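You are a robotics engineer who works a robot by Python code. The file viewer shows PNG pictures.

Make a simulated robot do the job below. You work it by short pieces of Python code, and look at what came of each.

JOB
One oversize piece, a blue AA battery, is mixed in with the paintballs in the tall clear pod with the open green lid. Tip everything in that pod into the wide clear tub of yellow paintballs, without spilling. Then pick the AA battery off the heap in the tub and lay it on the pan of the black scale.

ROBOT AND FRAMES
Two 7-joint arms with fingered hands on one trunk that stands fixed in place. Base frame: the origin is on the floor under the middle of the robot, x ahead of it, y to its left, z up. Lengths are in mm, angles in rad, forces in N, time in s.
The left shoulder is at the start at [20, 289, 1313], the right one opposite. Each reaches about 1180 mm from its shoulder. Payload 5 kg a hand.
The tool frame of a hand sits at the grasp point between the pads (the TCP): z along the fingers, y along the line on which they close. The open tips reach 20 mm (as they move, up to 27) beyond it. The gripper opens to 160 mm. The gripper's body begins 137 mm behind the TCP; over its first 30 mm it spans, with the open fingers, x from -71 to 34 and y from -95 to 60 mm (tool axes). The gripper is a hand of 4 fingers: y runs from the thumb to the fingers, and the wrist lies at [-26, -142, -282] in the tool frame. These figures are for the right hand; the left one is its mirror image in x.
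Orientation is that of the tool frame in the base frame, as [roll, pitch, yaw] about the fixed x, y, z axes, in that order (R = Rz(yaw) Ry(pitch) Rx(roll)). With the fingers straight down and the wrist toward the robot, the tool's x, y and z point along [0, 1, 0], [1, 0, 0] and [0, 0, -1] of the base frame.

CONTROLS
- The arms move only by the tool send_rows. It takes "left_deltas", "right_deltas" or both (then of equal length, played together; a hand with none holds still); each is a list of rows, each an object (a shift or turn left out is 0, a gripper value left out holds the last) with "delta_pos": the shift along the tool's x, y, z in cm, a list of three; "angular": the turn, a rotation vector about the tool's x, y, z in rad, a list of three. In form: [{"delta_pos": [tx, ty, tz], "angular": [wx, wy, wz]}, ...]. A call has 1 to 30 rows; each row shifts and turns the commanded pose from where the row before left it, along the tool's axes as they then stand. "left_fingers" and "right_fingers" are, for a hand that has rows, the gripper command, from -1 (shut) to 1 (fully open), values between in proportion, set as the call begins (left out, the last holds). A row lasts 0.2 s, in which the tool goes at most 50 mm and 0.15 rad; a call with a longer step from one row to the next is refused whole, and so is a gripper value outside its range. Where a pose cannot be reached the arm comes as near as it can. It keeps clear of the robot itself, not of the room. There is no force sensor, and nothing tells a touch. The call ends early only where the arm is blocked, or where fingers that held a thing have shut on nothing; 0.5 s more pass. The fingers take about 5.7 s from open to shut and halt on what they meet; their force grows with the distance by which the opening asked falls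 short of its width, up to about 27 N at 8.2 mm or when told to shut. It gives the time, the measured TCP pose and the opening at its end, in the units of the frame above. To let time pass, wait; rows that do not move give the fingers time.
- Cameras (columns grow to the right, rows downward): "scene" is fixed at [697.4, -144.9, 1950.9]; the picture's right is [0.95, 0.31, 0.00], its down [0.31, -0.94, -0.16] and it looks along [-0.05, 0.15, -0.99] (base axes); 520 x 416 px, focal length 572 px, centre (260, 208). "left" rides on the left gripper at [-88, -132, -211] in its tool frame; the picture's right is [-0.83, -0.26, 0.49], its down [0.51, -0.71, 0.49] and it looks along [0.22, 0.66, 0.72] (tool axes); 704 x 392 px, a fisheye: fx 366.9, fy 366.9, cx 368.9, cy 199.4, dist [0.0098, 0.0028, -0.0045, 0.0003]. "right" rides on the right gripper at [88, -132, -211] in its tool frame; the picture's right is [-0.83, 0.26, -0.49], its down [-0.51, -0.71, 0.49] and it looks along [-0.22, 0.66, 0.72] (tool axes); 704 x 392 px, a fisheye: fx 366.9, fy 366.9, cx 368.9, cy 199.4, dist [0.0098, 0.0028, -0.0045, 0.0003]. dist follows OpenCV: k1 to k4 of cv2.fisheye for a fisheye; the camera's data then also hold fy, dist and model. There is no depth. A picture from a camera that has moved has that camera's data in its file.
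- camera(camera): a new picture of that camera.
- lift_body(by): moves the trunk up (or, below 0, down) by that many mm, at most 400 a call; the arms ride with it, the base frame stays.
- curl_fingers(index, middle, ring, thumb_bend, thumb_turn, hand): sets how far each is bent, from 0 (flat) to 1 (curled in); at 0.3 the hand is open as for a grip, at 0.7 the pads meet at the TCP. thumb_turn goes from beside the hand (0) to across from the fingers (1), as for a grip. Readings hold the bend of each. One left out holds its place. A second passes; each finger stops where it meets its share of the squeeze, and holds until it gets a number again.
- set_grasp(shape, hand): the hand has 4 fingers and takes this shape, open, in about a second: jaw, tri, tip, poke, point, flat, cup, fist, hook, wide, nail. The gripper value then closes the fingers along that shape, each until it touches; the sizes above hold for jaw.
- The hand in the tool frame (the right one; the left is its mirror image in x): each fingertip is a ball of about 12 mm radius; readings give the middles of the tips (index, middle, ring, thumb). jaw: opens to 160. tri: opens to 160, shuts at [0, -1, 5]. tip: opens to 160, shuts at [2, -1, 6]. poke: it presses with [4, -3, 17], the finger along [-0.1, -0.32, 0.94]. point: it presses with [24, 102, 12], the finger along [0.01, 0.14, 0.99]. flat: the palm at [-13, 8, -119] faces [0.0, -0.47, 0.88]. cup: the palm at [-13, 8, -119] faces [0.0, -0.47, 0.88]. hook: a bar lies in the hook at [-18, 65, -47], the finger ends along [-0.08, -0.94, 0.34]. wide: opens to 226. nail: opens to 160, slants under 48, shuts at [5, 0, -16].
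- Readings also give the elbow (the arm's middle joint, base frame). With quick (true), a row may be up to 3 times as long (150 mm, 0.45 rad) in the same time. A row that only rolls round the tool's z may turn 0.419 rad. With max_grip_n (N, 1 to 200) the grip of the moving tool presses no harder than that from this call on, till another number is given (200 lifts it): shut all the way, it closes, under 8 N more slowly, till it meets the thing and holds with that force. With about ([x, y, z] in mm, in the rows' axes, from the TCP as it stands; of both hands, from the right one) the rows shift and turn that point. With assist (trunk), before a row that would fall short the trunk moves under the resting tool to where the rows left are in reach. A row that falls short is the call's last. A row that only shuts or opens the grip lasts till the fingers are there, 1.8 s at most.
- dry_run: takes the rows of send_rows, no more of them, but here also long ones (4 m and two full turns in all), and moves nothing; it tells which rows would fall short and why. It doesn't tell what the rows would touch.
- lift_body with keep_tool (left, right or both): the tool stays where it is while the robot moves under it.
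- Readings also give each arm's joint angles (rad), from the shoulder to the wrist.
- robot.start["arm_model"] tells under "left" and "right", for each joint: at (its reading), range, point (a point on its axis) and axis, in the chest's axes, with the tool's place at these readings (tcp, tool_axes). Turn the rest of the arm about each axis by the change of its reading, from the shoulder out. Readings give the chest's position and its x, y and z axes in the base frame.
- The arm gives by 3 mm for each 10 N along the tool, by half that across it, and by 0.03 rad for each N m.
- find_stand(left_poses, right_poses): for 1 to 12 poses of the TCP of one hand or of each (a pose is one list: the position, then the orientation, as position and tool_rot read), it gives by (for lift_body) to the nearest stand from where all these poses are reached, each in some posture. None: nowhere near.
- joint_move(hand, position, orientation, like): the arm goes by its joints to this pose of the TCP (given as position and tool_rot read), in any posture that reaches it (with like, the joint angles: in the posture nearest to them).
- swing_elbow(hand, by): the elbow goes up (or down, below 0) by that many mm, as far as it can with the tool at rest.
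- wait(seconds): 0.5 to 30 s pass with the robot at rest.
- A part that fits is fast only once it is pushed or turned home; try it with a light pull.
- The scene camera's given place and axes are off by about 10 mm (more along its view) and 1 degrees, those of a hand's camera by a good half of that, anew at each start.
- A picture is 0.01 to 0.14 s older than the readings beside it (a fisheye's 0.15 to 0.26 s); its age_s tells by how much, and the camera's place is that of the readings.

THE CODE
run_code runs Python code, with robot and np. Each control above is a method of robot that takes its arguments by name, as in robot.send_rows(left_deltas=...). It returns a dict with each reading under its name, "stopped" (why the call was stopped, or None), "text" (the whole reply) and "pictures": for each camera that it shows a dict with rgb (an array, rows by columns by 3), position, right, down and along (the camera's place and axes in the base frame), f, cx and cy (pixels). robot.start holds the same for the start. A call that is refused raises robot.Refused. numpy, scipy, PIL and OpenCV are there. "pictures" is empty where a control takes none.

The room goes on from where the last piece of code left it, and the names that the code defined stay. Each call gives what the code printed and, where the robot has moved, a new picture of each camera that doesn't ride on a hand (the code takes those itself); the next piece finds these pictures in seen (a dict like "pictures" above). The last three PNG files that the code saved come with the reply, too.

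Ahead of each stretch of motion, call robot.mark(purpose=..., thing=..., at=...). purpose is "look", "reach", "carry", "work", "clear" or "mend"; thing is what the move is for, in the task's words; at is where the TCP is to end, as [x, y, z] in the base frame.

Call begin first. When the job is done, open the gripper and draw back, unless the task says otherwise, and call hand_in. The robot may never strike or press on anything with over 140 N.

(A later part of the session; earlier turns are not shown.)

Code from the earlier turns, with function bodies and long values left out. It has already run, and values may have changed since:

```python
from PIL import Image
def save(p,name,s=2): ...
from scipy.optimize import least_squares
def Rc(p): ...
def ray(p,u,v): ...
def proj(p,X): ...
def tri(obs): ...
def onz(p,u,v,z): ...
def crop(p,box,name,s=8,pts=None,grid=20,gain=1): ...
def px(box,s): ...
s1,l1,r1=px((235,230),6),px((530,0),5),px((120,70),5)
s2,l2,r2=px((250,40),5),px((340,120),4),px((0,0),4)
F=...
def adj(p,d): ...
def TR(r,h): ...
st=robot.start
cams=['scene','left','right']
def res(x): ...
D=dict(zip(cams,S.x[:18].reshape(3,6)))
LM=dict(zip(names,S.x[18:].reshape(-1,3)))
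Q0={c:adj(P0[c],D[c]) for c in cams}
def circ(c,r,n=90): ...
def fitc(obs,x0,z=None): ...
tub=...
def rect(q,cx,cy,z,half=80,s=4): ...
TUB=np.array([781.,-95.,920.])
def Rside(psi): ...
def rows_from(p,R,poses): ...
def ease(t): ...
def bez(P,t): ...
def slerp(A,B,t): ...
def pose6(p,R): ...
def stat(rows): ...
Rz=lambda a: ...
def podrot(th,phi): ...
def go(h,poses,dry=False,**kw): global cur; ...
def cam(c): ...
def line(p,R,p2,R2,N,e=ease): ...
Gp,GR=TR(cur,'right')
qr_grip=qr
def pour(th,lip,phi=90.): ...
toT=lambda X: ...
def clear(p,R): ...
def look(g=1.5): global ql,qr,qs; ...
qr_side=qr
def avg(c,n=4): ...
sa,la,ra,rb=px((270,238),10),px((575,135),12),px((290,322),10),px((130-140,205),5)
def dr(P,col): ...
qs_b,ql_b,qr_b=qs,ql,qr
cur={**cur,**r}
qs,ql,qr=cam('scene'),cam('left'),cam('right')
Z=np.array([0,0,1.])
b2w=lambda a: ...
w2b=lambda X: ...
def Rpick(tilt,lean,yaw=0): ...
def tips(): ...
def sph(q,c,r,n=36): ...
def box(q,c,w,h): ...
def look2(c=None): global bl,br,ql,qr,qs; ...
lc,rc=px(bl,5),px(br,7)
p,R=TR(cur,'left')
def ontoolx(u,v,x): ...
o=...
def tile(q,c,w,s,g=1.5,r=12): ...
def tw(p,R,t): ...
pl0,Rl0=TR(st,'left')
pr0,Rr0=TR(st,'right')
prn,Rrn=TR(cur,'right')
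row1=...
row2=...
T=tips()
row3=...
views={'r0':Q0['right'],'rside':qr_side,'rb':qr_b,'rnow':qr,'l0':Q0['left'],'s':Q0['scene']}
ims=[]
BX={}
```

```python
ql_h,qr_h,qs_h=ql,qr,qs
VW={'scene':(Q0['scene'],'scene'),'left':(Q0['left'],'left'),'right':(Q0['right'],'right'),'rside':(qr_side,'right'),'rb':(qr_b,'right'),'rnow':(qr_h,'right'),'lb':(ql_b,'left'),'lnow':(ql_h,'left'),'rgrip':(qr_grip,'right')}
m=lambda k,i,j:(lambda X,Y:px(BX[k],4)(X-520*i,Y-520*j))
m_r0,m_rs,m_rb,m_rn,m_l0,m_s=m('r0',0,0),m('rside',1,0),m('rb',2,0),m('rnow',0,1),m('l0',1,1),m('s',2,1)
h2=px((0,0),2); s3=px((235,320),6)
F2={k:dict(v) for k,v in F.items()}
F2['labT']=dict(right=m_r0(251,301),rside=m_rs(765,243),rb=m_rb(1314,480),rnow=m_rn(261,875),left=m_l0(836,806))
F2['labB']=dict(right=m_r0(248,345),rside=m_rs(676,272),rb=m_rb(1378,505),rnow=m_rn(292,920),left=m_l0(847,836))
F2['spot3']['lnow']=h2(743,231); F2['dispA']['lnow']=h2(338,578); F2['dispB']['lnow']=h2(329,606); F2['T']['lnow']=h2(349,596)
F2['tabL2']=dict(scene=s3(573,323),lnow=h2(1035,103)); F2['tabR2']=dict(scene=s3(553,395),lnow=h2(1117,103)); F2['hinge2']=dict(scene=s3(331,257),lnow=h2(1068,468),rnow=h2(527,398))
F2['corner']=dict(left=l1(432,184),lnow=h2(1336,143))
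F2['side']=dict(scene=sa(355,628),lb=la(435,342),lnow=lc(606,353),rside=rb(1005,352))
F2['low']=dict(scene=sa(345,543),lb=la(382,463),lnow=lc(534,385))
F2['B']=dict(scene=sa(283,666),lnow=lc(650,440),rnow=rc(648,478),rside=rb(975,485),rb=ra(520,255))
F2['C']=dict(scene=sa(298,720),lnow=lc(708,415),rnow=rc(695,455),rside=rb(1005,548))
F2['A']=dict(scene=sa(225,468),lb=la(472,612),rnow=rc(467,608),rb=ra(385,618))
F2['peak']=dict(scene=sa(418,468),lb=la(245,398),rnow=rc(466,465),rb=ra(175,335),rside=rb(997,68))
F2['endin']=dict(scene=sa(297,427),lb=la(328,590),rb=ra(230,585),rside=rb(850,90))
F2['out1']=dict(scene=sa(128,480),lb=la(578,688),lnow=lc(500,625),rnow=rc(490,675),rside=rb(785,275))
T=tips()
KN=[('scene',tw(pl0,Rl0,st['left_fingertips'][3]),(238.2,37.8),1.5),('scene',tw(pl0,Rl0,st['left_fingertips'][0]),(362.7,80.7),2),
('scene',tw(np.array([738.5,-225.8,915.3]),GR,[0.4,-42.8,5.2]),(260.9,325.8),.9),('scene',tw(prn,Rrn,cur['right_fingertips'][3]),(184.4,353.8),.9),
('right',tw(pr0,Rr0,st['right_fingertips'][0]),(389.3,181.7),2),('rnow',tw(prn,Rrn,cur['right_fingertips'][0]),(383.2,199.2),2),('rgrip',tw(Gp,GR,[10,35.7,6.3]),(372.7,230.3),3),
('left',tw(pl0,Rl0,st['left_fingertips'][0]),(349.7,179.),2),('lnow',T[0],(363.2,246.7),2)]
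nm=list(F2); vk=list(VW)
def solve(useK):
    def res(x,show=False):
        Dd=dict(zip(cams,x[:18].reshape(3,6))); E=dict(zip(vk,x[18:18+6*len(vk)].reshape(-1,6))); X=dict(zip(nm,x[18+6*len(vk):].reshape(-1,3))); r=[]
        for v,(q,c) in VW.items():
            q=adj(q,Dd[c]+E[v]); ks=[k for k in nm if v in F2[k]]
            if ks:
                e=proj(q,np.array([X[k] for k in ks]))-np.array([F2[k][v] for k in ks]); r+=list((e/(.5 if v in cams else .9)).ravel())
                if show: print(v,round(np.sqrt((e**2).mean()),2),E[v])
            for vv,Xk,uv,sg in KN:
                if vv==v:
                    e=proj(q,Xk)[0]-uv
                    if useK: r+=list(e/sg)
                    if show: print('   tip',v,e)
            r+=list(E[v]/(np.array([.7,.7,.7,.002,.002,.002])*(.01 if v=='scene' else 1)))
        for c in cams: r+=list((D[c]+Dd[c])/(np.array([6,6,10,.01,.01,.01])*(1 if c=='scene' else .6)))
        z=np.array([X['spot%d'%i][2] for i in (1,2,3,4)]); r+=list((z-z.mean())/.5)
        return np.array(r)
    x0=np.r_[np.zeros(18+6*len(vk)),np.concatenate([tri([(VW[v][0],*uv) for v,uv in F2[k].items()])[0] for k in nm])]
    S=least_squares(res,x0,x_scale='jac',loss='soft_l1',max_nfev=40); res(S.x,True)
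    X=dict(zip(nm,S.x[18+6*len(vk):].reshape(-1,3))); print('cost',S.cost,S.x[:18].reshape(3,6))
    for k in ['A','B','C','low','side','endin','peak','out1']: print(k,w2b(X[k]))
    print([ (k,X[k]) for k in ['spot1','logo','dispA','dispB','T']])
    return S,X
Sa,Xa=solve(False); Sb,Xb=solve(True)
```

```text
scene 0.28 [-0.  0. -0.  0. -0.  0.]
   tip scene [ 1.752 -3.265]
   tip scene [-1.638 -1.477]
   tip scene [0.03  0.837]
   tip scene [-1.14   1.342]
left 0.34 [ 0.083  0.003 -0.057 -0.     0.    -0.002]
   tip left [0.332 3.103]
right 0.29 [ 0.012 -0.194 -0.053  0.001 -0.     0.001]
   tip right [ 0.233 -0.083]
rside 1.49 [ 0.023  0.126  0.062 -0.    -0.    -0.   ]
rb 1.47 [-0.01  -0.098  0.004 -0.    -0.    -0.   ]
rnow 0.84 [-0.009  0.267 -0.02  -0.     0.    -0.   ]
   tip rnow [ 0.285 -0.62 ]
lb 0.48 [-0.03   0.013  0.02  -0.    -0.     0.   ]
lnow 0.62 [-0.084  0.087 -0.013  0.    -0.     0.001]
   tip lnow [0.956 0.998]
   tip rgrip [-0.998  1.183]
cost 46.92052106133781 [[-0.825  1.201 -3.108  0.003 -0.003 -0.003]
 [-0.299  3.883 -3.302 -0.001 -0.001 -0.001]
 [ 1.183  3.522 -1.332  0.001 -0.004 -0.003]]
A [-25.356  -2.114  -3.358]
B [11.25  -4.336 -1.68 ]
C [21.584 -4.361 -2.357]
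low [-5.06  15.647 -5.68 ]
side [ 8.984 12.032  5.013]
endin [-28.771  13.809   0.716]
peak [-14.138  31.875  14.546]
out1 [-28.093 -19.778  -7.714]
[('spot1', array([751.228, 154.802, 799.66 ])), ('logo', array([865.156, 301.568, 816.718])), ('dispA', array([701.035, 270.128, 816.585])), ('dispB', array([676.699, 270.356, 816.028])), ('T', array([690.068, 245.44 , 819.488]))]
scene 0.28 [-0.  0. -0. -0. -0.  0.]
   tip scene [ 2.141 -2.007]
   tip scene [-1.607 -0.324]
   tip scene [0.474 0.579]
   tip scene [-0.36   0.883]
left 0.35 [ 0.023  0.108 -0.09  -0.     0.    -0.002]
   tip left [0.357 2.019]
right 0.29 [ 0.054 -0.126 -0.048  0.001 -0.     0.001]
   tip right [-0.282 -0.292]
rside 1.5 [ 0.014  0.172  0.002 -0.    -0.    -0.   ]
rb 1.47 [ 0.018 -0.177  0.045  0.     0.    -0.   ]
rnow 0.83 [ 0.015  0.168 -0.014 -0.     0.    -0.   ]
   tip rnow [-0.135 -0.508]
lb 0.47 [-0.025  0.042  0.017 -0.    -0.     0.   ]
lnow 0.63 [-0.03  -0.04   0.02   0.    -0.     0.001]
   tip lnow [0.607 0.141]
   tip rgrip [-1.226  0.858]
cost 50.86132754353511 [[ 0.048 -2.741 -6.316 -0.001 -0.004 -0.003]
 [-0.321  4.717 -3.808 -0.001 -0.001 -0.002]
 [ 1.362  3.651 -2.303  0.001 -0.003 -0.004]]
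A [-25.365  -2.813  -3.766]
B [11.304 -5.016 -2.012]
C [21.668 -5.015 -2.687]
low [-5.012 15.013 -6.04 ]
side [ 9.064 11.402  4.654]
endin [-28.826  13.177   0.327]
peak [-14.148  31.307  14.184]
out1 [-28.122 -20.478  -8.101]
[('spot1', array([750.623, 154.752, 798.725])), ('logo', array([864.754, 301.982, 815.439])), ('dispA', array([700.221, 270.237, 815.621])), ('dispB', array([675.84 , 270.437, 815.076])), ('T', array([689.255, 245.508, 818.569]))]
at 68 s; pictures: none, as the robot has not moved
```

```python
dD=dict(zip(cams,(Sa.x[:18]*.35+Sb.x[:18]*.65).reshape(3,6))); XX={k:Xa[k]*.35+Xb[k]*.65 for k in Xa}
D_old=dict(D); D={c:D_old[c]+dD[c] for c in cams}
QS=adj(Q0['scene'],dD['scene']); QL0=adj(Q0['left'],dD['left']); QR0=adj(Q0['right'],dD['right']); QLh=adj(ql_h,dD['left']); QRh=adj(qr_h,dD['right']); QRs=adj(qr_side,dD['right'])
mp={id(Q0['scene']):QS,id(Q0['left']):QL0,id(Q0['right']):QR0}
tub2=[(mp[id(q)],uv) for q,uv in tub]+[(QLh,lc(*a)) for a in [(360,712),(550,672),(665,597),(848,260),(810,70),(240,688)]]+[(QLh,h2(770,344))]
x,e=fitc(tub2,[778,-95,918,75]); print(x,e); TUB=x[:3]; TUBR=x[3]
BC=(XX['A']+XX['C'])/2+[0,0,.3]; U=XX['C']-XX['A']; U[2]=0; U/=np.linalg.norm(U); V=np.array([-U[1],U[0],0]); BF=np.array([U,V,Z])
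print('BC',BC,U,'tub in b',w2b(TUB))
for k in ['low','side','endin','peak','out1']: print(k,w2b(XX[k]))
for a in [(360,712),(550,672),(520,660),(640,590)]:
    X=onz(QLh,*lc(*a),TUB[2]); print('rim',a,w2b(X),np.linalg.norm((X-TUB)[:2]))
p,R=TR(cur,'left')
for nme,a in [('ring',(68,690)),('ring',(125,650)),('mid',(160,655))]:
    o,d=ray(QRh,*m_rn(*a)); o=(o-p)@R; d=d@R
    print(nme,[o+d*(y-o[1])/d[1] for y in (0,25,50)])
sg=px((160,230),5)
for a in [(355,925),(552,836),(625,740),(412,507),(272,580)]: print((onz(QS,*sg(*a),Gp[2]+22)-Gp)@GR)
print('tips',w2b(tips()))
crop(QRs,(0,60,300,392),'a.png',3,np.vstack([circ(TUB,TUBR),[b2w([u,0,0]) for u in np.linspace(-25,25,11)]]),gain=1.6)
crop(QLh,bl,'b.png',5,np.vstack([circ(TUB,TUBR),[b2w([u,0,0]) for u in np.linspace(-25,25,11)],sph(QLh,tips()[0],11.8),sph(QLh,tips()[3],13.7)]),gain=2)
```

```text
[778.227 -94.804 916.494  76.591] [ 1.1  0.5  0.9 -0.8  0.2 -0.5  1.7 -0.3 -0.9  0.7 -0.6 -3.  -2.6 -1.1
 -0.2  0.5 -0.1 -2.8 -0.3  1.8  1.2  0.6  1.5  0.2  1.8  0.4]
BC [ 749.425 -128.115  891.202] [ 0.541 -0.841  0.   ] tub in b [-12.445  42.242  25.292]
low [-4.055 18.742 -3.117]
side [10.164 15.796  7.578]
endin [-27.72   15.787   3.261]
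peak [-13.927  34.565  17.108]
out1 [-25.441 -17.774  -5.168]
rim (360, 712) [-43.214 -29.842  25.292] 78.37660444285345
rim (550, 672) [-11.775 -35.531  25.292] 77.77609864824191
rim (520, 660) [-15.579 -31.899  25.292] 74.20725261400192
rim (640, 590) [  5.995 -29.244  25.292] 73.82603724104676
ring [array([ 58.614,   0.   , -37.169]), array([ 63.626,  25.   , -41.575]), array([ 68.638,  50.   , -45.981])]
ring [array([ 36.359,   0.   , -35.415]), array([ 40.146,  25.   , -39.724]), array([ 43.933,  50.   , -44.034])]
mid [array([ 28.516,   0.   , -27.457]), array([ 31.871,  25.   , -31.328]), array([ 35.226,  50.   , -35.2  ])]
[  23.555   42.981 -124.877]
[ 22.86   60.362 -53.381]
[ 22.386  50.224 -13.951]
[ 22.011 -57.178 -25.274]
[ 22.55  -66.747 -79.121]
tips [[ -2.8    31.605  51.729]
 [-30.167  17.005 133.953]
 [-59.943  12.59  144.37 ]
 [ -6.521 -13.568  61.129]]
at 68 s; pictures: a.png, b.png
```

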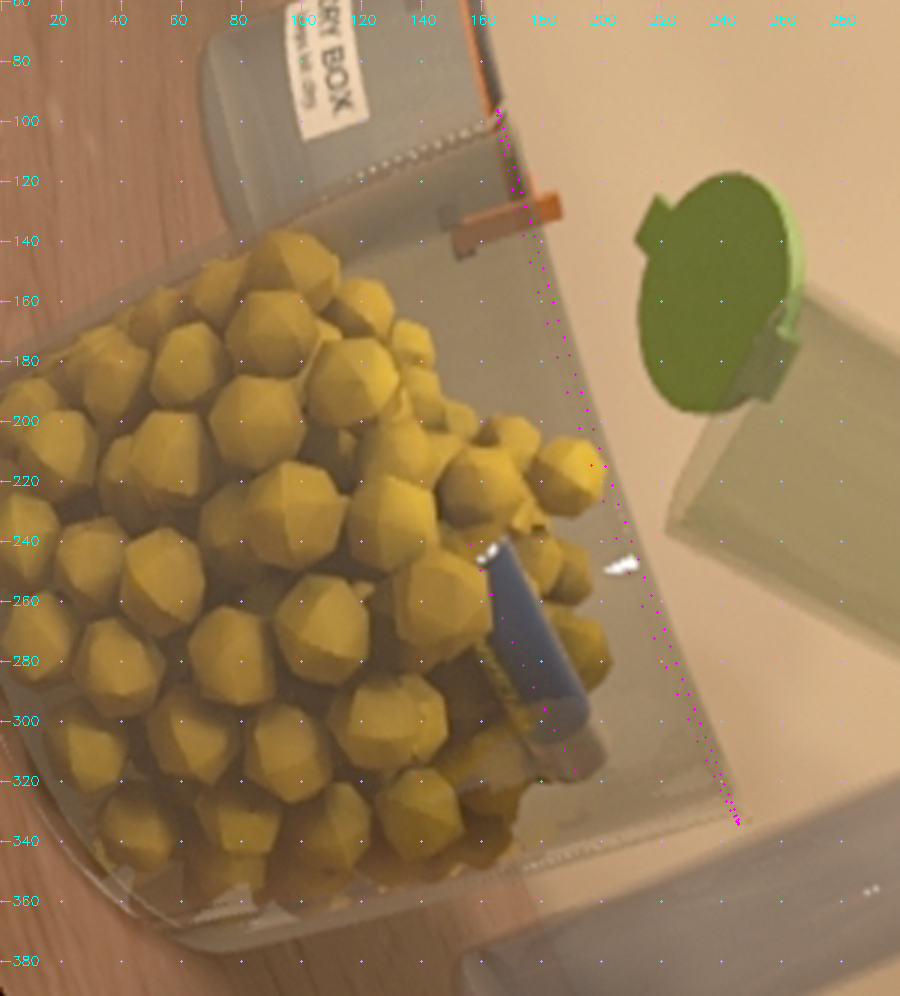

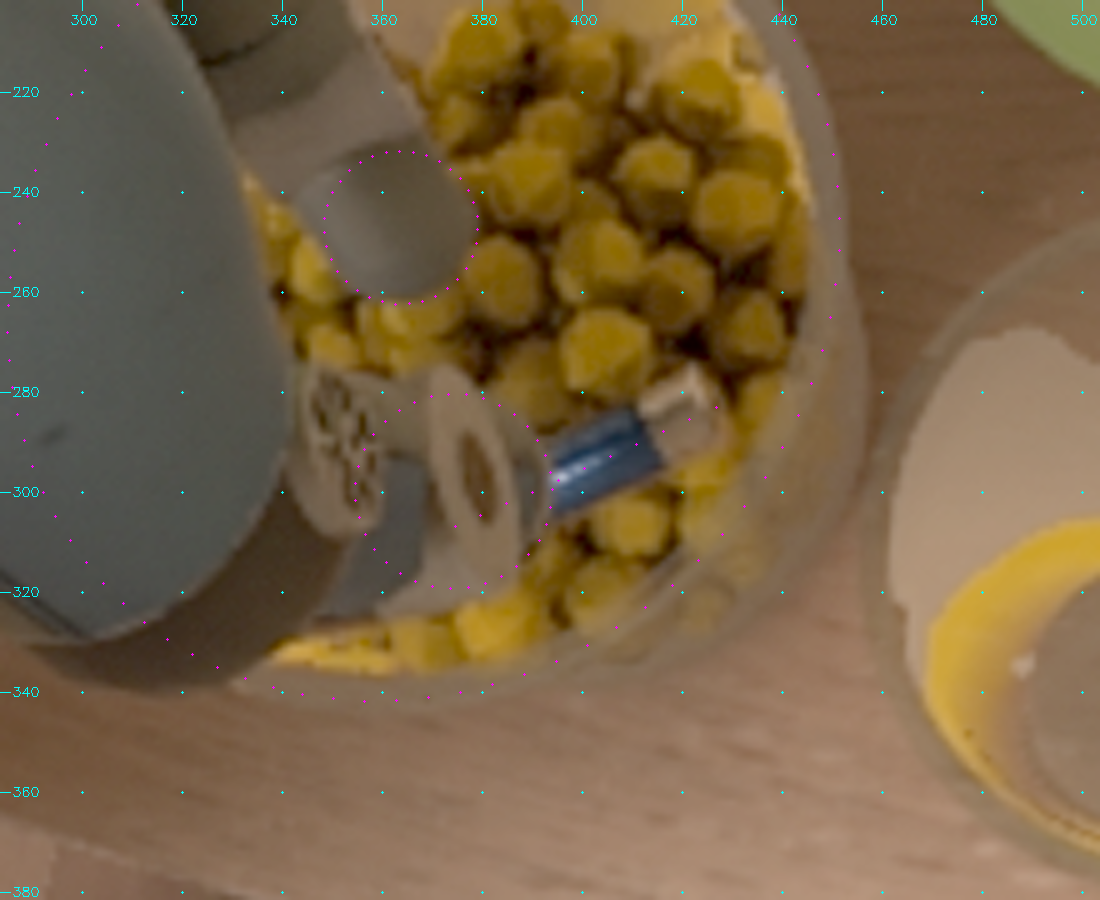

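```python
Rp=Rpick(16,3,2)
TH=np.array([-12.,-16.,11.5])
p,R=TR(cur,'left')
p1=b2w(TH+[0,1.5,21])-Rp@[-.1,-20.4,4]
robot.mark(purpose='reach',thing='blue AA battery',at=list(map(float,b2w(TH)-Rp@[-.1,-20.4,4])))
path=line(p,R,p1,Rp,6)
go('left',path+[(p1-[0,0,25],Rp)],dry=True)
go('left',path,fingers=-0.845)
look2()
```

```text
rows (7, np.float64(25.0), np.float64(0.033))
every row is in reach
left fingertips at the last pose, as now bent (base frame): [[764.0, -104.0, 887.0], [748.0, -87.0, 971.0], [729.0, -64.0, 984.0], [726.0, -125.0, 902.0]]
rows (6, np.float64(7.6), np.float64(0.033))
stopped None t 70.7 pos [ 746.3 -111.1  924.7] err [-1.46   2.966  2.811] [-0.005  0.002  0.007] w 11.3 
q [1.986, -0.284, 0.602, 1.147, -1.026, -0.906, 1.754] elbow [419.0, 144.8, 1461.9] 
tips [[-3.3, 18.7, 7.0], [15.7, -5.9, -73.4], [44.9, -11.5, -87.1], [0.2, -20.6, 4.9]] [0.65, 0.93, 0.95, 0.67, 1.0]
tips in battery frame [[-12.63   22.759  21.826]
 [-35.17   20.36  104.992]
 [-64.92   17.9   118.43 ]
 [-15.673 -14.582  34.379]]
(281, 181, 501, 361) (172, 262, 322, 392)
at 71 s; pictures: scene, a.png, b.png, c.png
```

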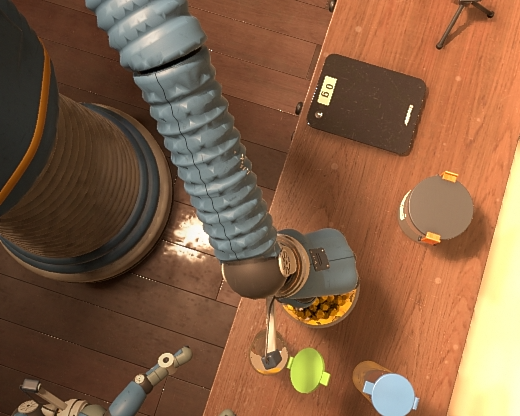

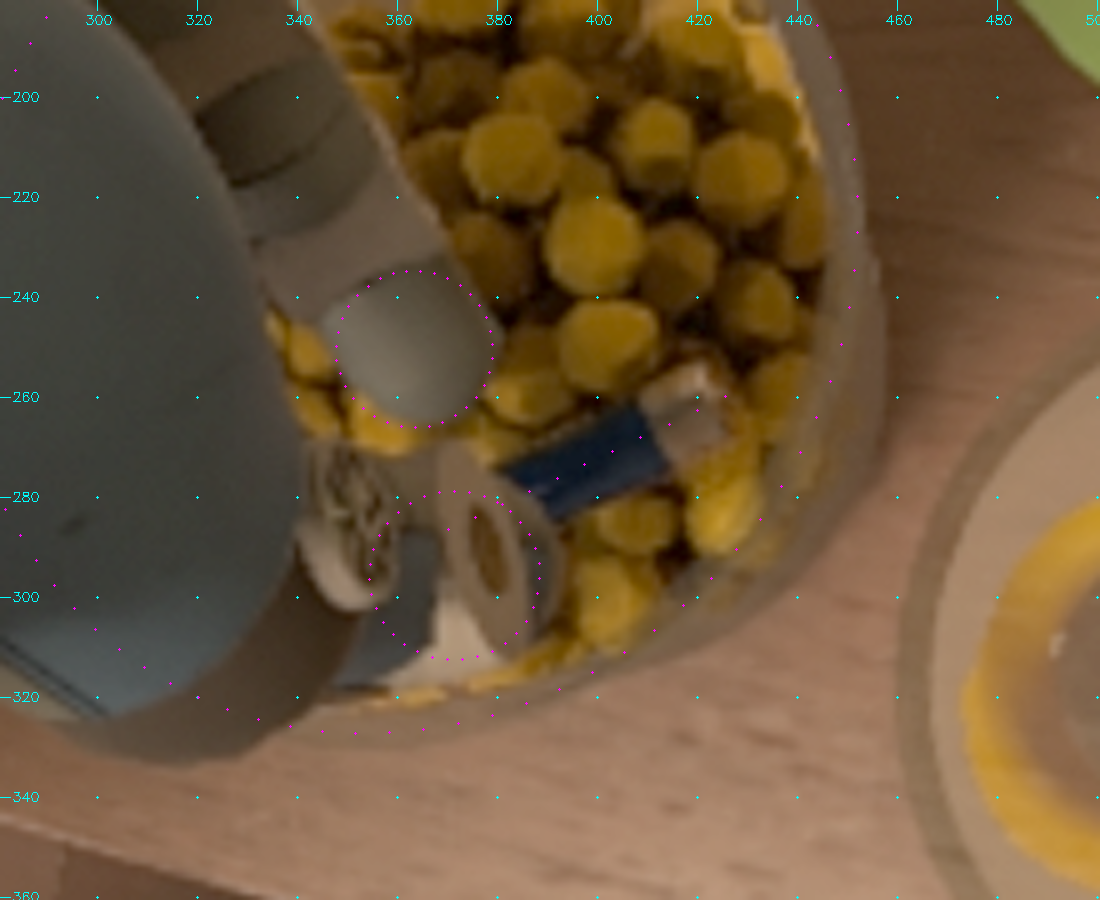

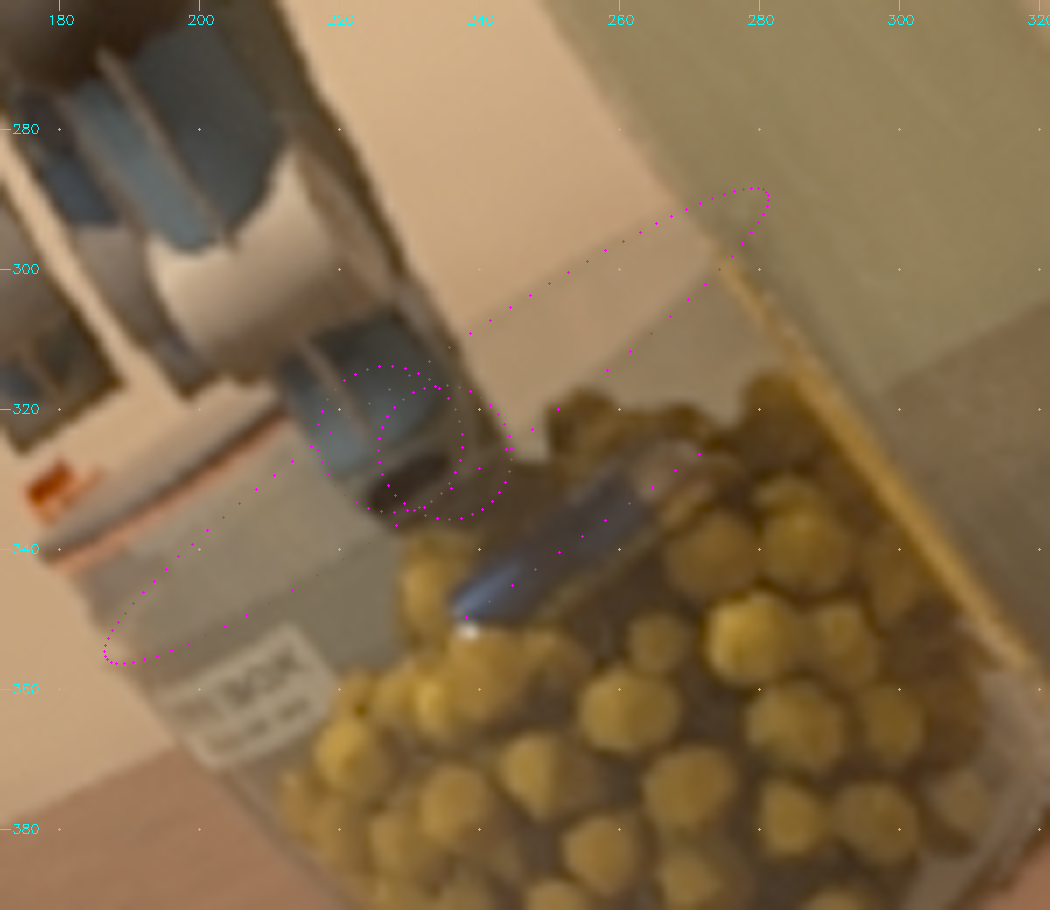

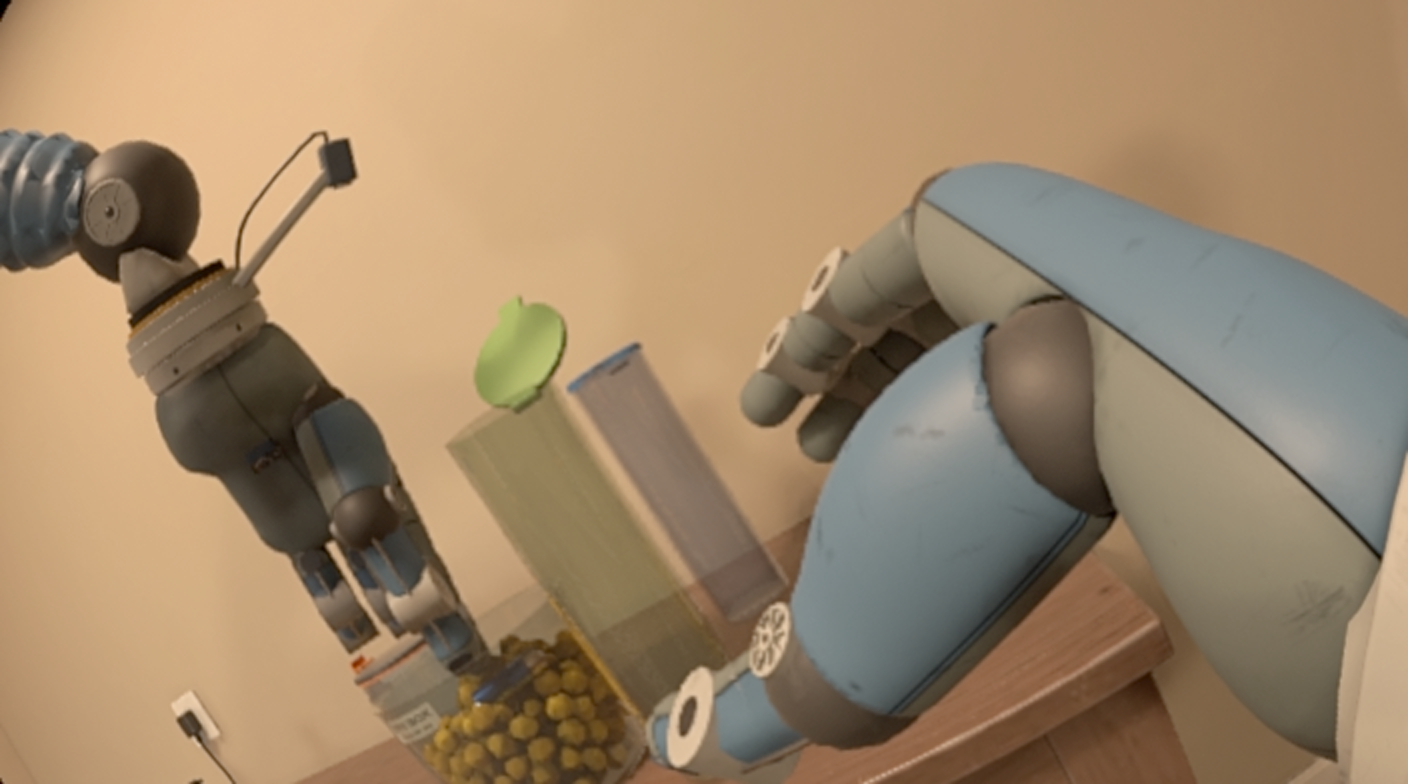

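```python
p,R=TR(cur,'left')
d=b2w([-12.5,-16,11.3])-tips()[3]
path=[(p+np.r_[d[:2]*ease(min(1,t*2)),d[2]*(.5*t+.5*ease(t))],R) for t in np.arange(1,9)/8]
go('left',path); look2()
```

```text
rows (8, np.float64(3.6), np.float64(0.0))
stopped None t 73.3 pos [ 747.  -114.6  903.2] err [ 0.177 -0.064  1.579] [-0.002  0.001 -0.002] w 14.2 
q [1.929, -0.271, 0.641, 1.121, -1.107, -0.927, 1.784] elbow [428.0, 149.8, 1434.3] 
tips [[-2.7, 18.1, 6.0], [15.7, -5.9, -73.4], [44.9, -11.5, -87.1], [0.0, -20.2, 5.2]] [0.67, 0.93, 0.95, 0.67, 1.0]
tips in battery frame [[-10.002  21.159   1.45 ]
 [-31.729  18.877  83.557]
 [-61.446  16.329  97.052]
 [-12.097 -15.576  12.448]]
(267, 178, 487, 358) (172, 262, 322, 392)
at 76 s; pictures: scene, a.png, b.png, c.png
```

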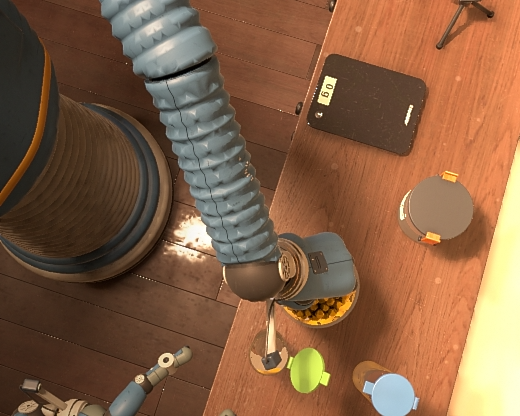

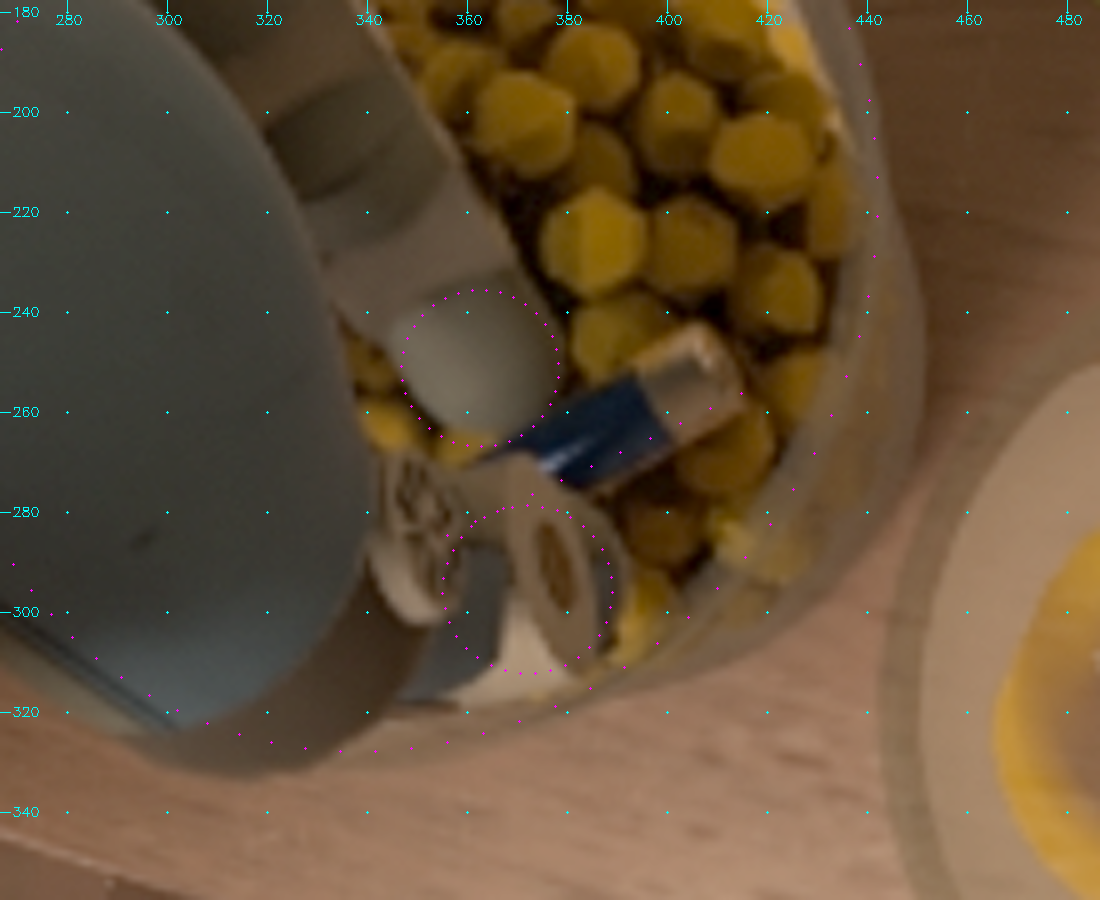

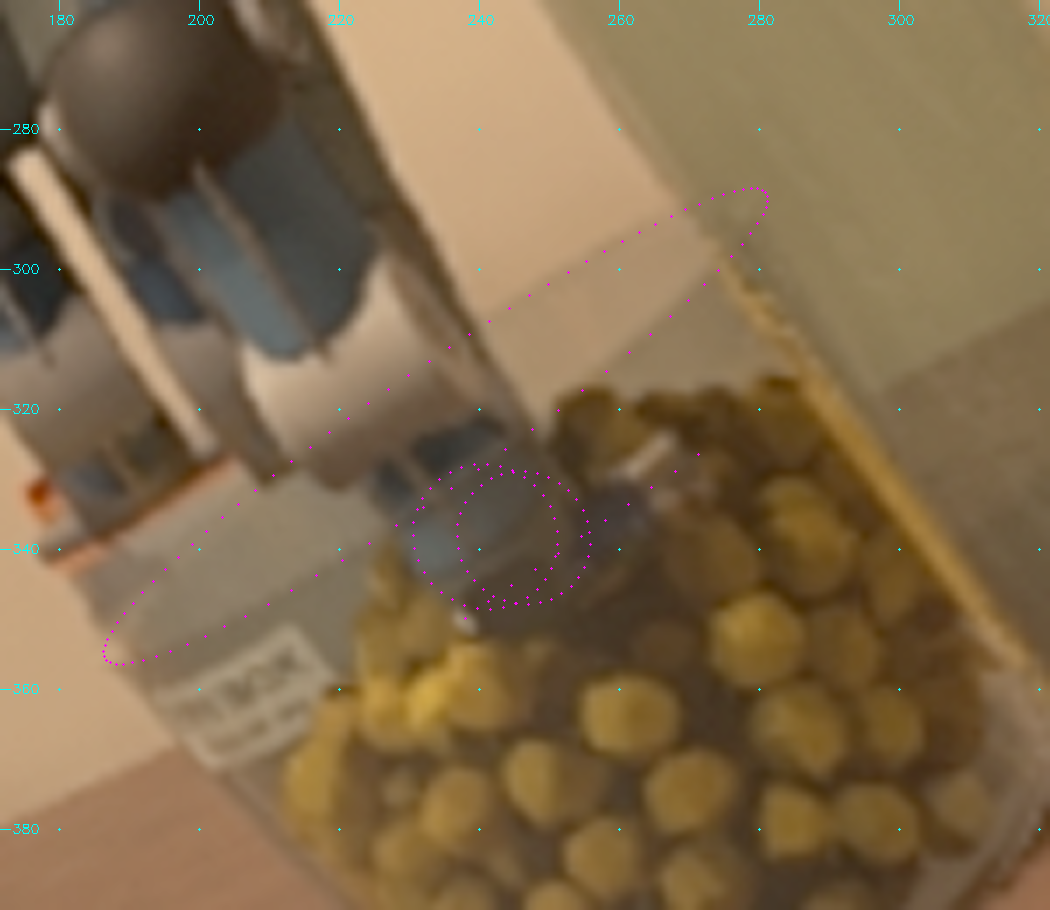

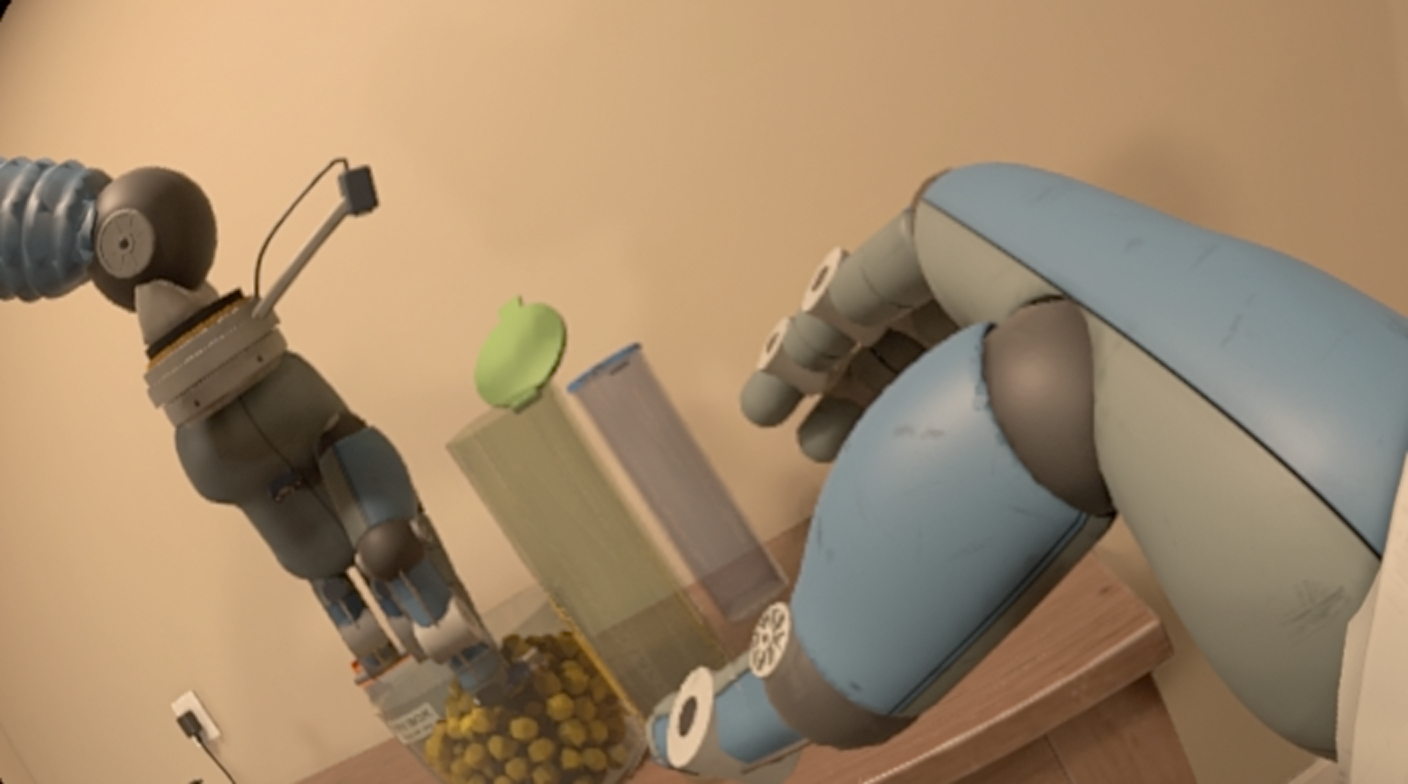

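```python
lc,rc=px(bl,5),px(br,7)
for a,b in [((657,410),(655,495)),((712,372),(700,468))]:
    x=tri([(ql,*lc(*a)),(qr,*rc(*b))]); print(w2b(x[0]),x[1])
p,R=TR(cur,'left')
go('left',line(p,R,p+[0,0,-4.],R,3,lambda t:t))
print(w2b(tips()))
r=robot.send_rows(left_deltas=[{}],left_fingers=-1,max_grip_n=9); cur={**cur,**r}; print(r['stopped'],r['left_width'],r['left_fingertips'],r['left_bend'])
look2()
```

```text
[13.394  3.867 -1.897] [1.2, 1.2]
[22.838  5.707 -3.054] [1.0, 1.0]
rows (3, np.float64(1.3), np.float64(0.0))
stopped None t 80.0 pos [ 747.4 -114.4  899.4] err [0.4 0.2 0.2] [ 0.003 -0.003 -0.002] w 9.9 
q [1.922, -0.272, 0.637, 1.115, -1.105, -0.925, 1.782] elbow [426.9, 151.8, 1435.0] 
tips [[-2.9, 18.0, 8.6], [15.7, -5.9, -73.4], [44.9, -11.5, -87.1], [0.7, -20.3, 5.2]] [0.65, 0.93, 0.95, 0.67, 1.0]
[[ -9.646  20.784  -4.854]
 [-31.87   19.477  79.677]
 [-61.608  16.883  93.117]
 [-12.687 -15.247   8.708]]
None 3.9 [[-3.2, 15.1, 7.8], [15.7, -6.1, -83.5], [44.7, -9.2, -95.3], [-0.4, -17.8, 4.9]] [0.67, 0.97, 0.98, 0.68, 1.0]
tips in battery frame [[ -9.417  17.352  -3.756]
 [-32.447  20.994  88.973]
 [-61.938  20.3    99.913]
 [-11.764 -13.616   7.825]]
(266, 178, 486, 358) (172, 262, 322, 392)
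at 84 s; pictures: scene, a.png, b.png, c.png
```

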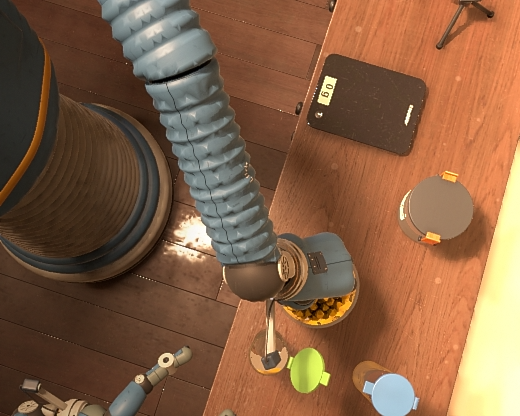

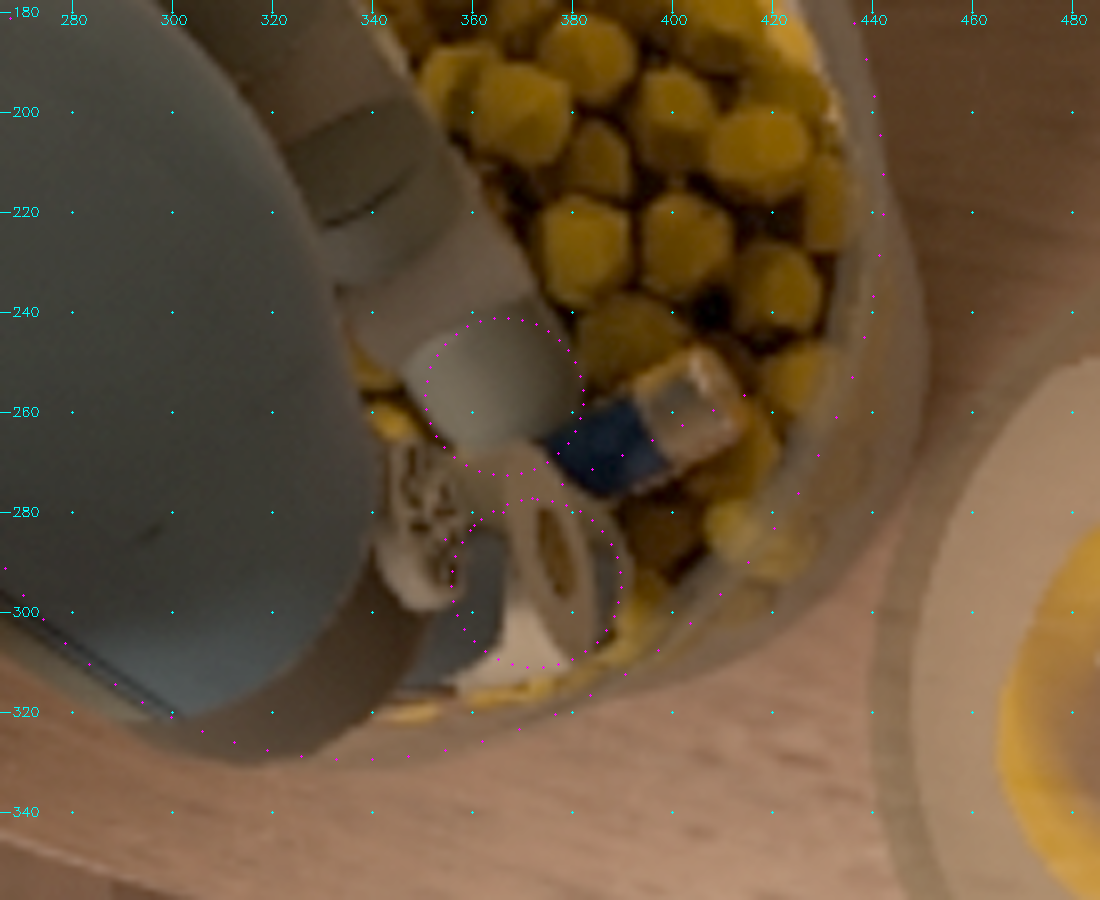

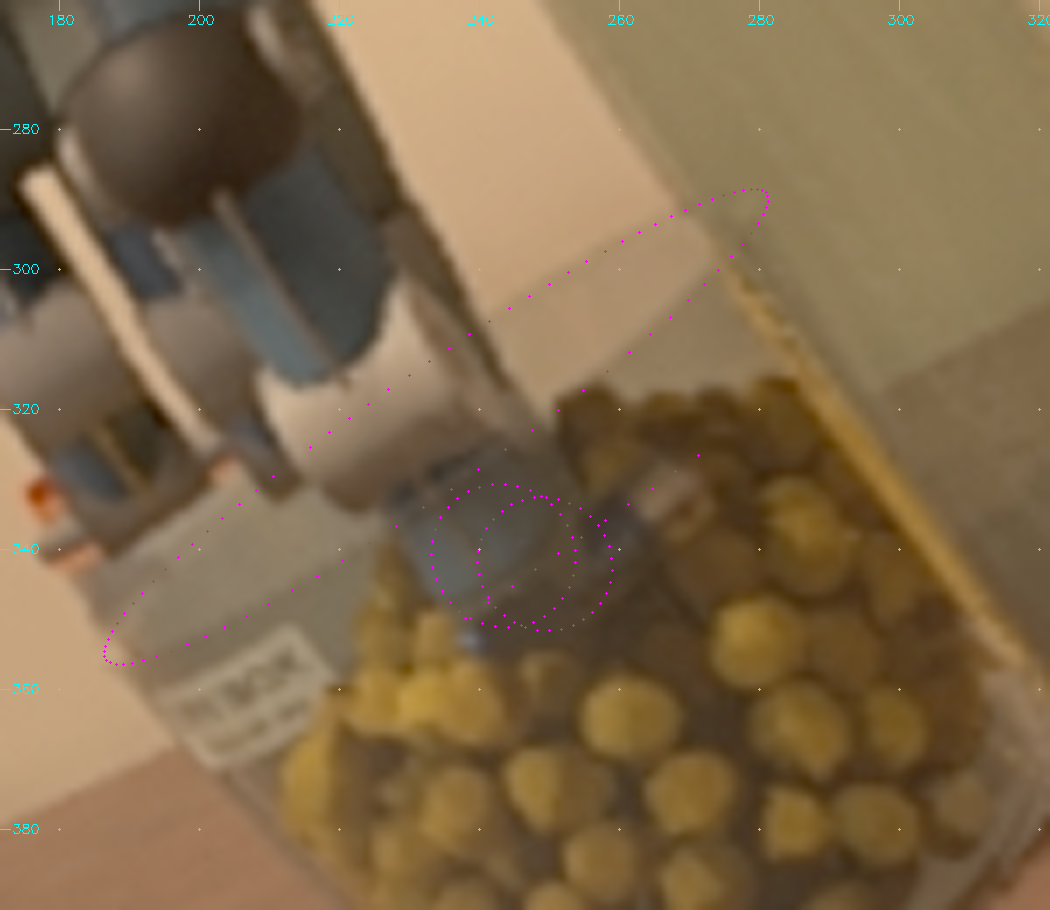

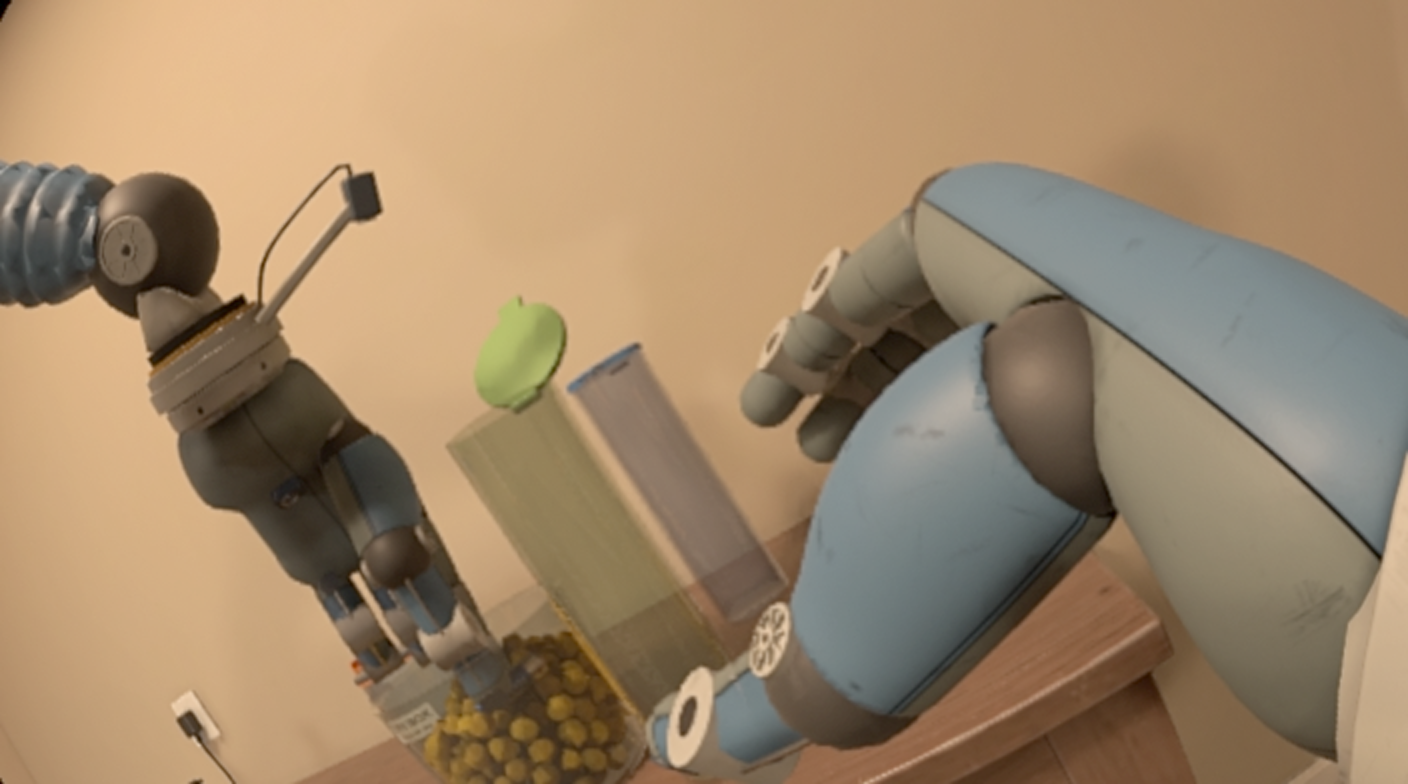

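```python
lc,rc=px(bl,5),px(br,7)
p,R=TR(cur,'left')
E=[]
for a,b in [((657,437),(650,515)),((720,395),(692,490))]:
    x=tri([(ql,*lc(*a)),(qr,*rc(*b))]); print(w2b(x[0]),x[1],(x[0]-p)@R); E.append(x[0])
o,d=ray(qr,*rc(467,640)); o=w2b(o); d=BF@d
for v in (-2,-5,-8): print(o+d*(v-o[1])/d[1])
r=robot.camera(camera='left'); print(r['text'])
qr=avg('right',10); ql=avg('left',6)
crop(qr,(215,305,295,375),'a.png',12,None,grid=10,gain=2)
crop(ql,(335,225,425,325),'b.png',10,None,grid=10,gain=2)
```

```text
[10.97   1.107 -3.671] [0.9, 0.9] [-23.061  -0.925  13.114]
[20.636  3.063 -5.015] [0.2, 0.2] [-32.717   1.147  14.359]
[-26.871  -2.     -2.797]
[-26.501  -5.     -2.149]
[-26.131  -8.     -1.5  ]
taken
at 93 s; pictures: a.png, b.png
```

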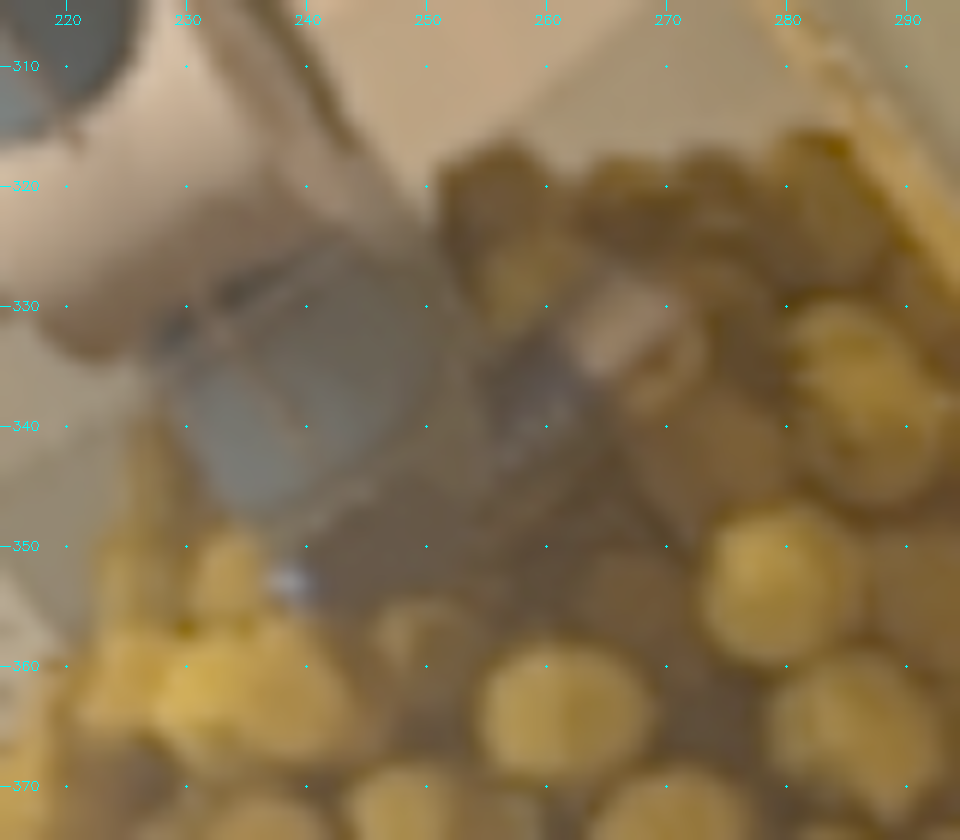

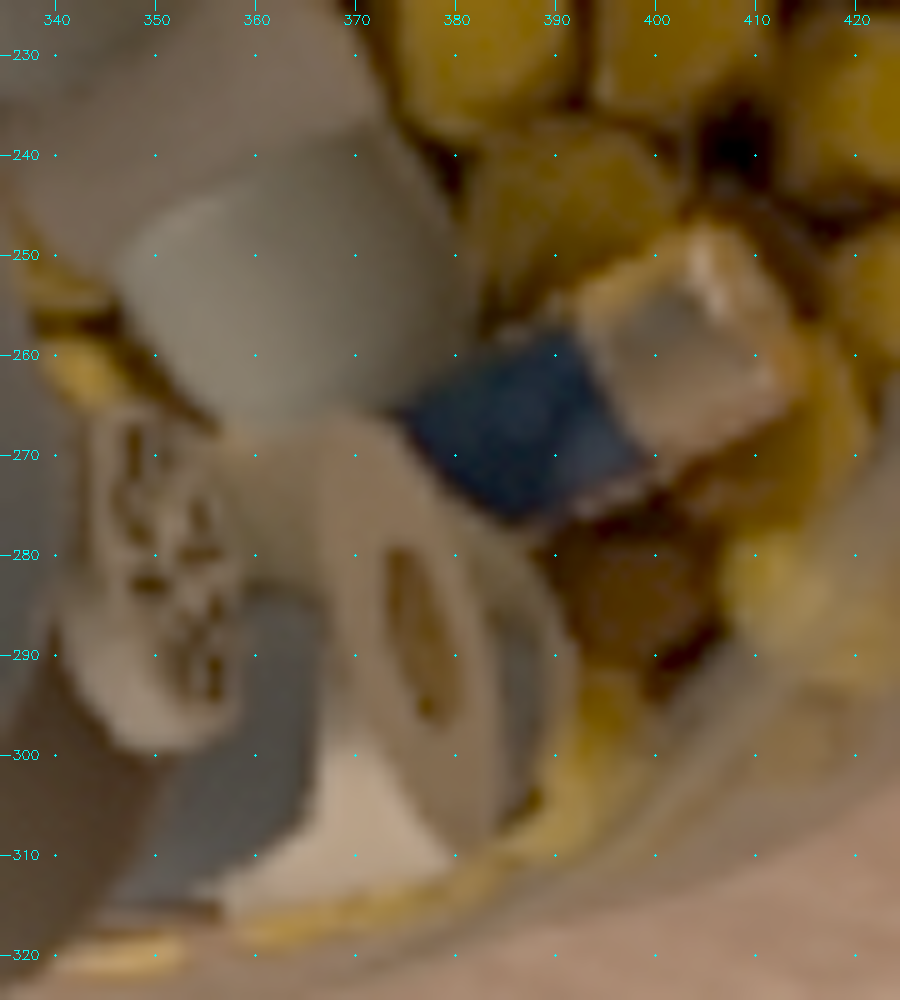

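```python
ql_g=ql
SC=np.mean([onz(QS,*s2(*a),816) for a in [(400,70),(880,210),(780,570),(285,420)]],0); print(SC)
PAN=SC+[15,0,0]
robot.mark(purpose='carry',thing='blue AA battery',at=list(map(float,PAN+[0,0,20])))
p,R=TR(cur,'left')
pe=p+[0,0,42]+14*V
path=[(bez([p,p+[0,0,24]+2*V,pe],.3*t+.7*ease(t)),R) for t in np.arange(1,9)/8]
go('left',path)
ql,qr=cam('left'),cam('right'); p,R=TR(cur,'left')
br=box(qr,p,110,110); print(br)
crop(qr,br,'a.png',9,None,grid=10,gain=1.8)
crop(ql,(335,225,425,325),'b.png',10,None,grid=10,gain=2)
```

```text
[775.583 299.923 816.   ]
rows (8, np.float64(7.4), np.float64(0.0))
stopped None t 95.1 pos [ 756.7 -108.3  938.6] err [-1.676 -1.071 -2.3  ] [ 0.007  0.005 -0.002] w 3.5 
q [1.967, -0.248, 0.66, 1.103, -1.059, -0.969, 1.716] elbow [428.5, 155.7, 1451.9] 
tips [[-2.5, 14.8, 7.1], [16.1, -4.9, -83.0], [45.4, -8.9, -94.4], [1.1, -17.4, 5.3]] [0.67, 0.97, 0.99, 0.68, 1.0]
(167, 255, 277, 365)
at 95 s; pictures: scene, a.png, b.png
```

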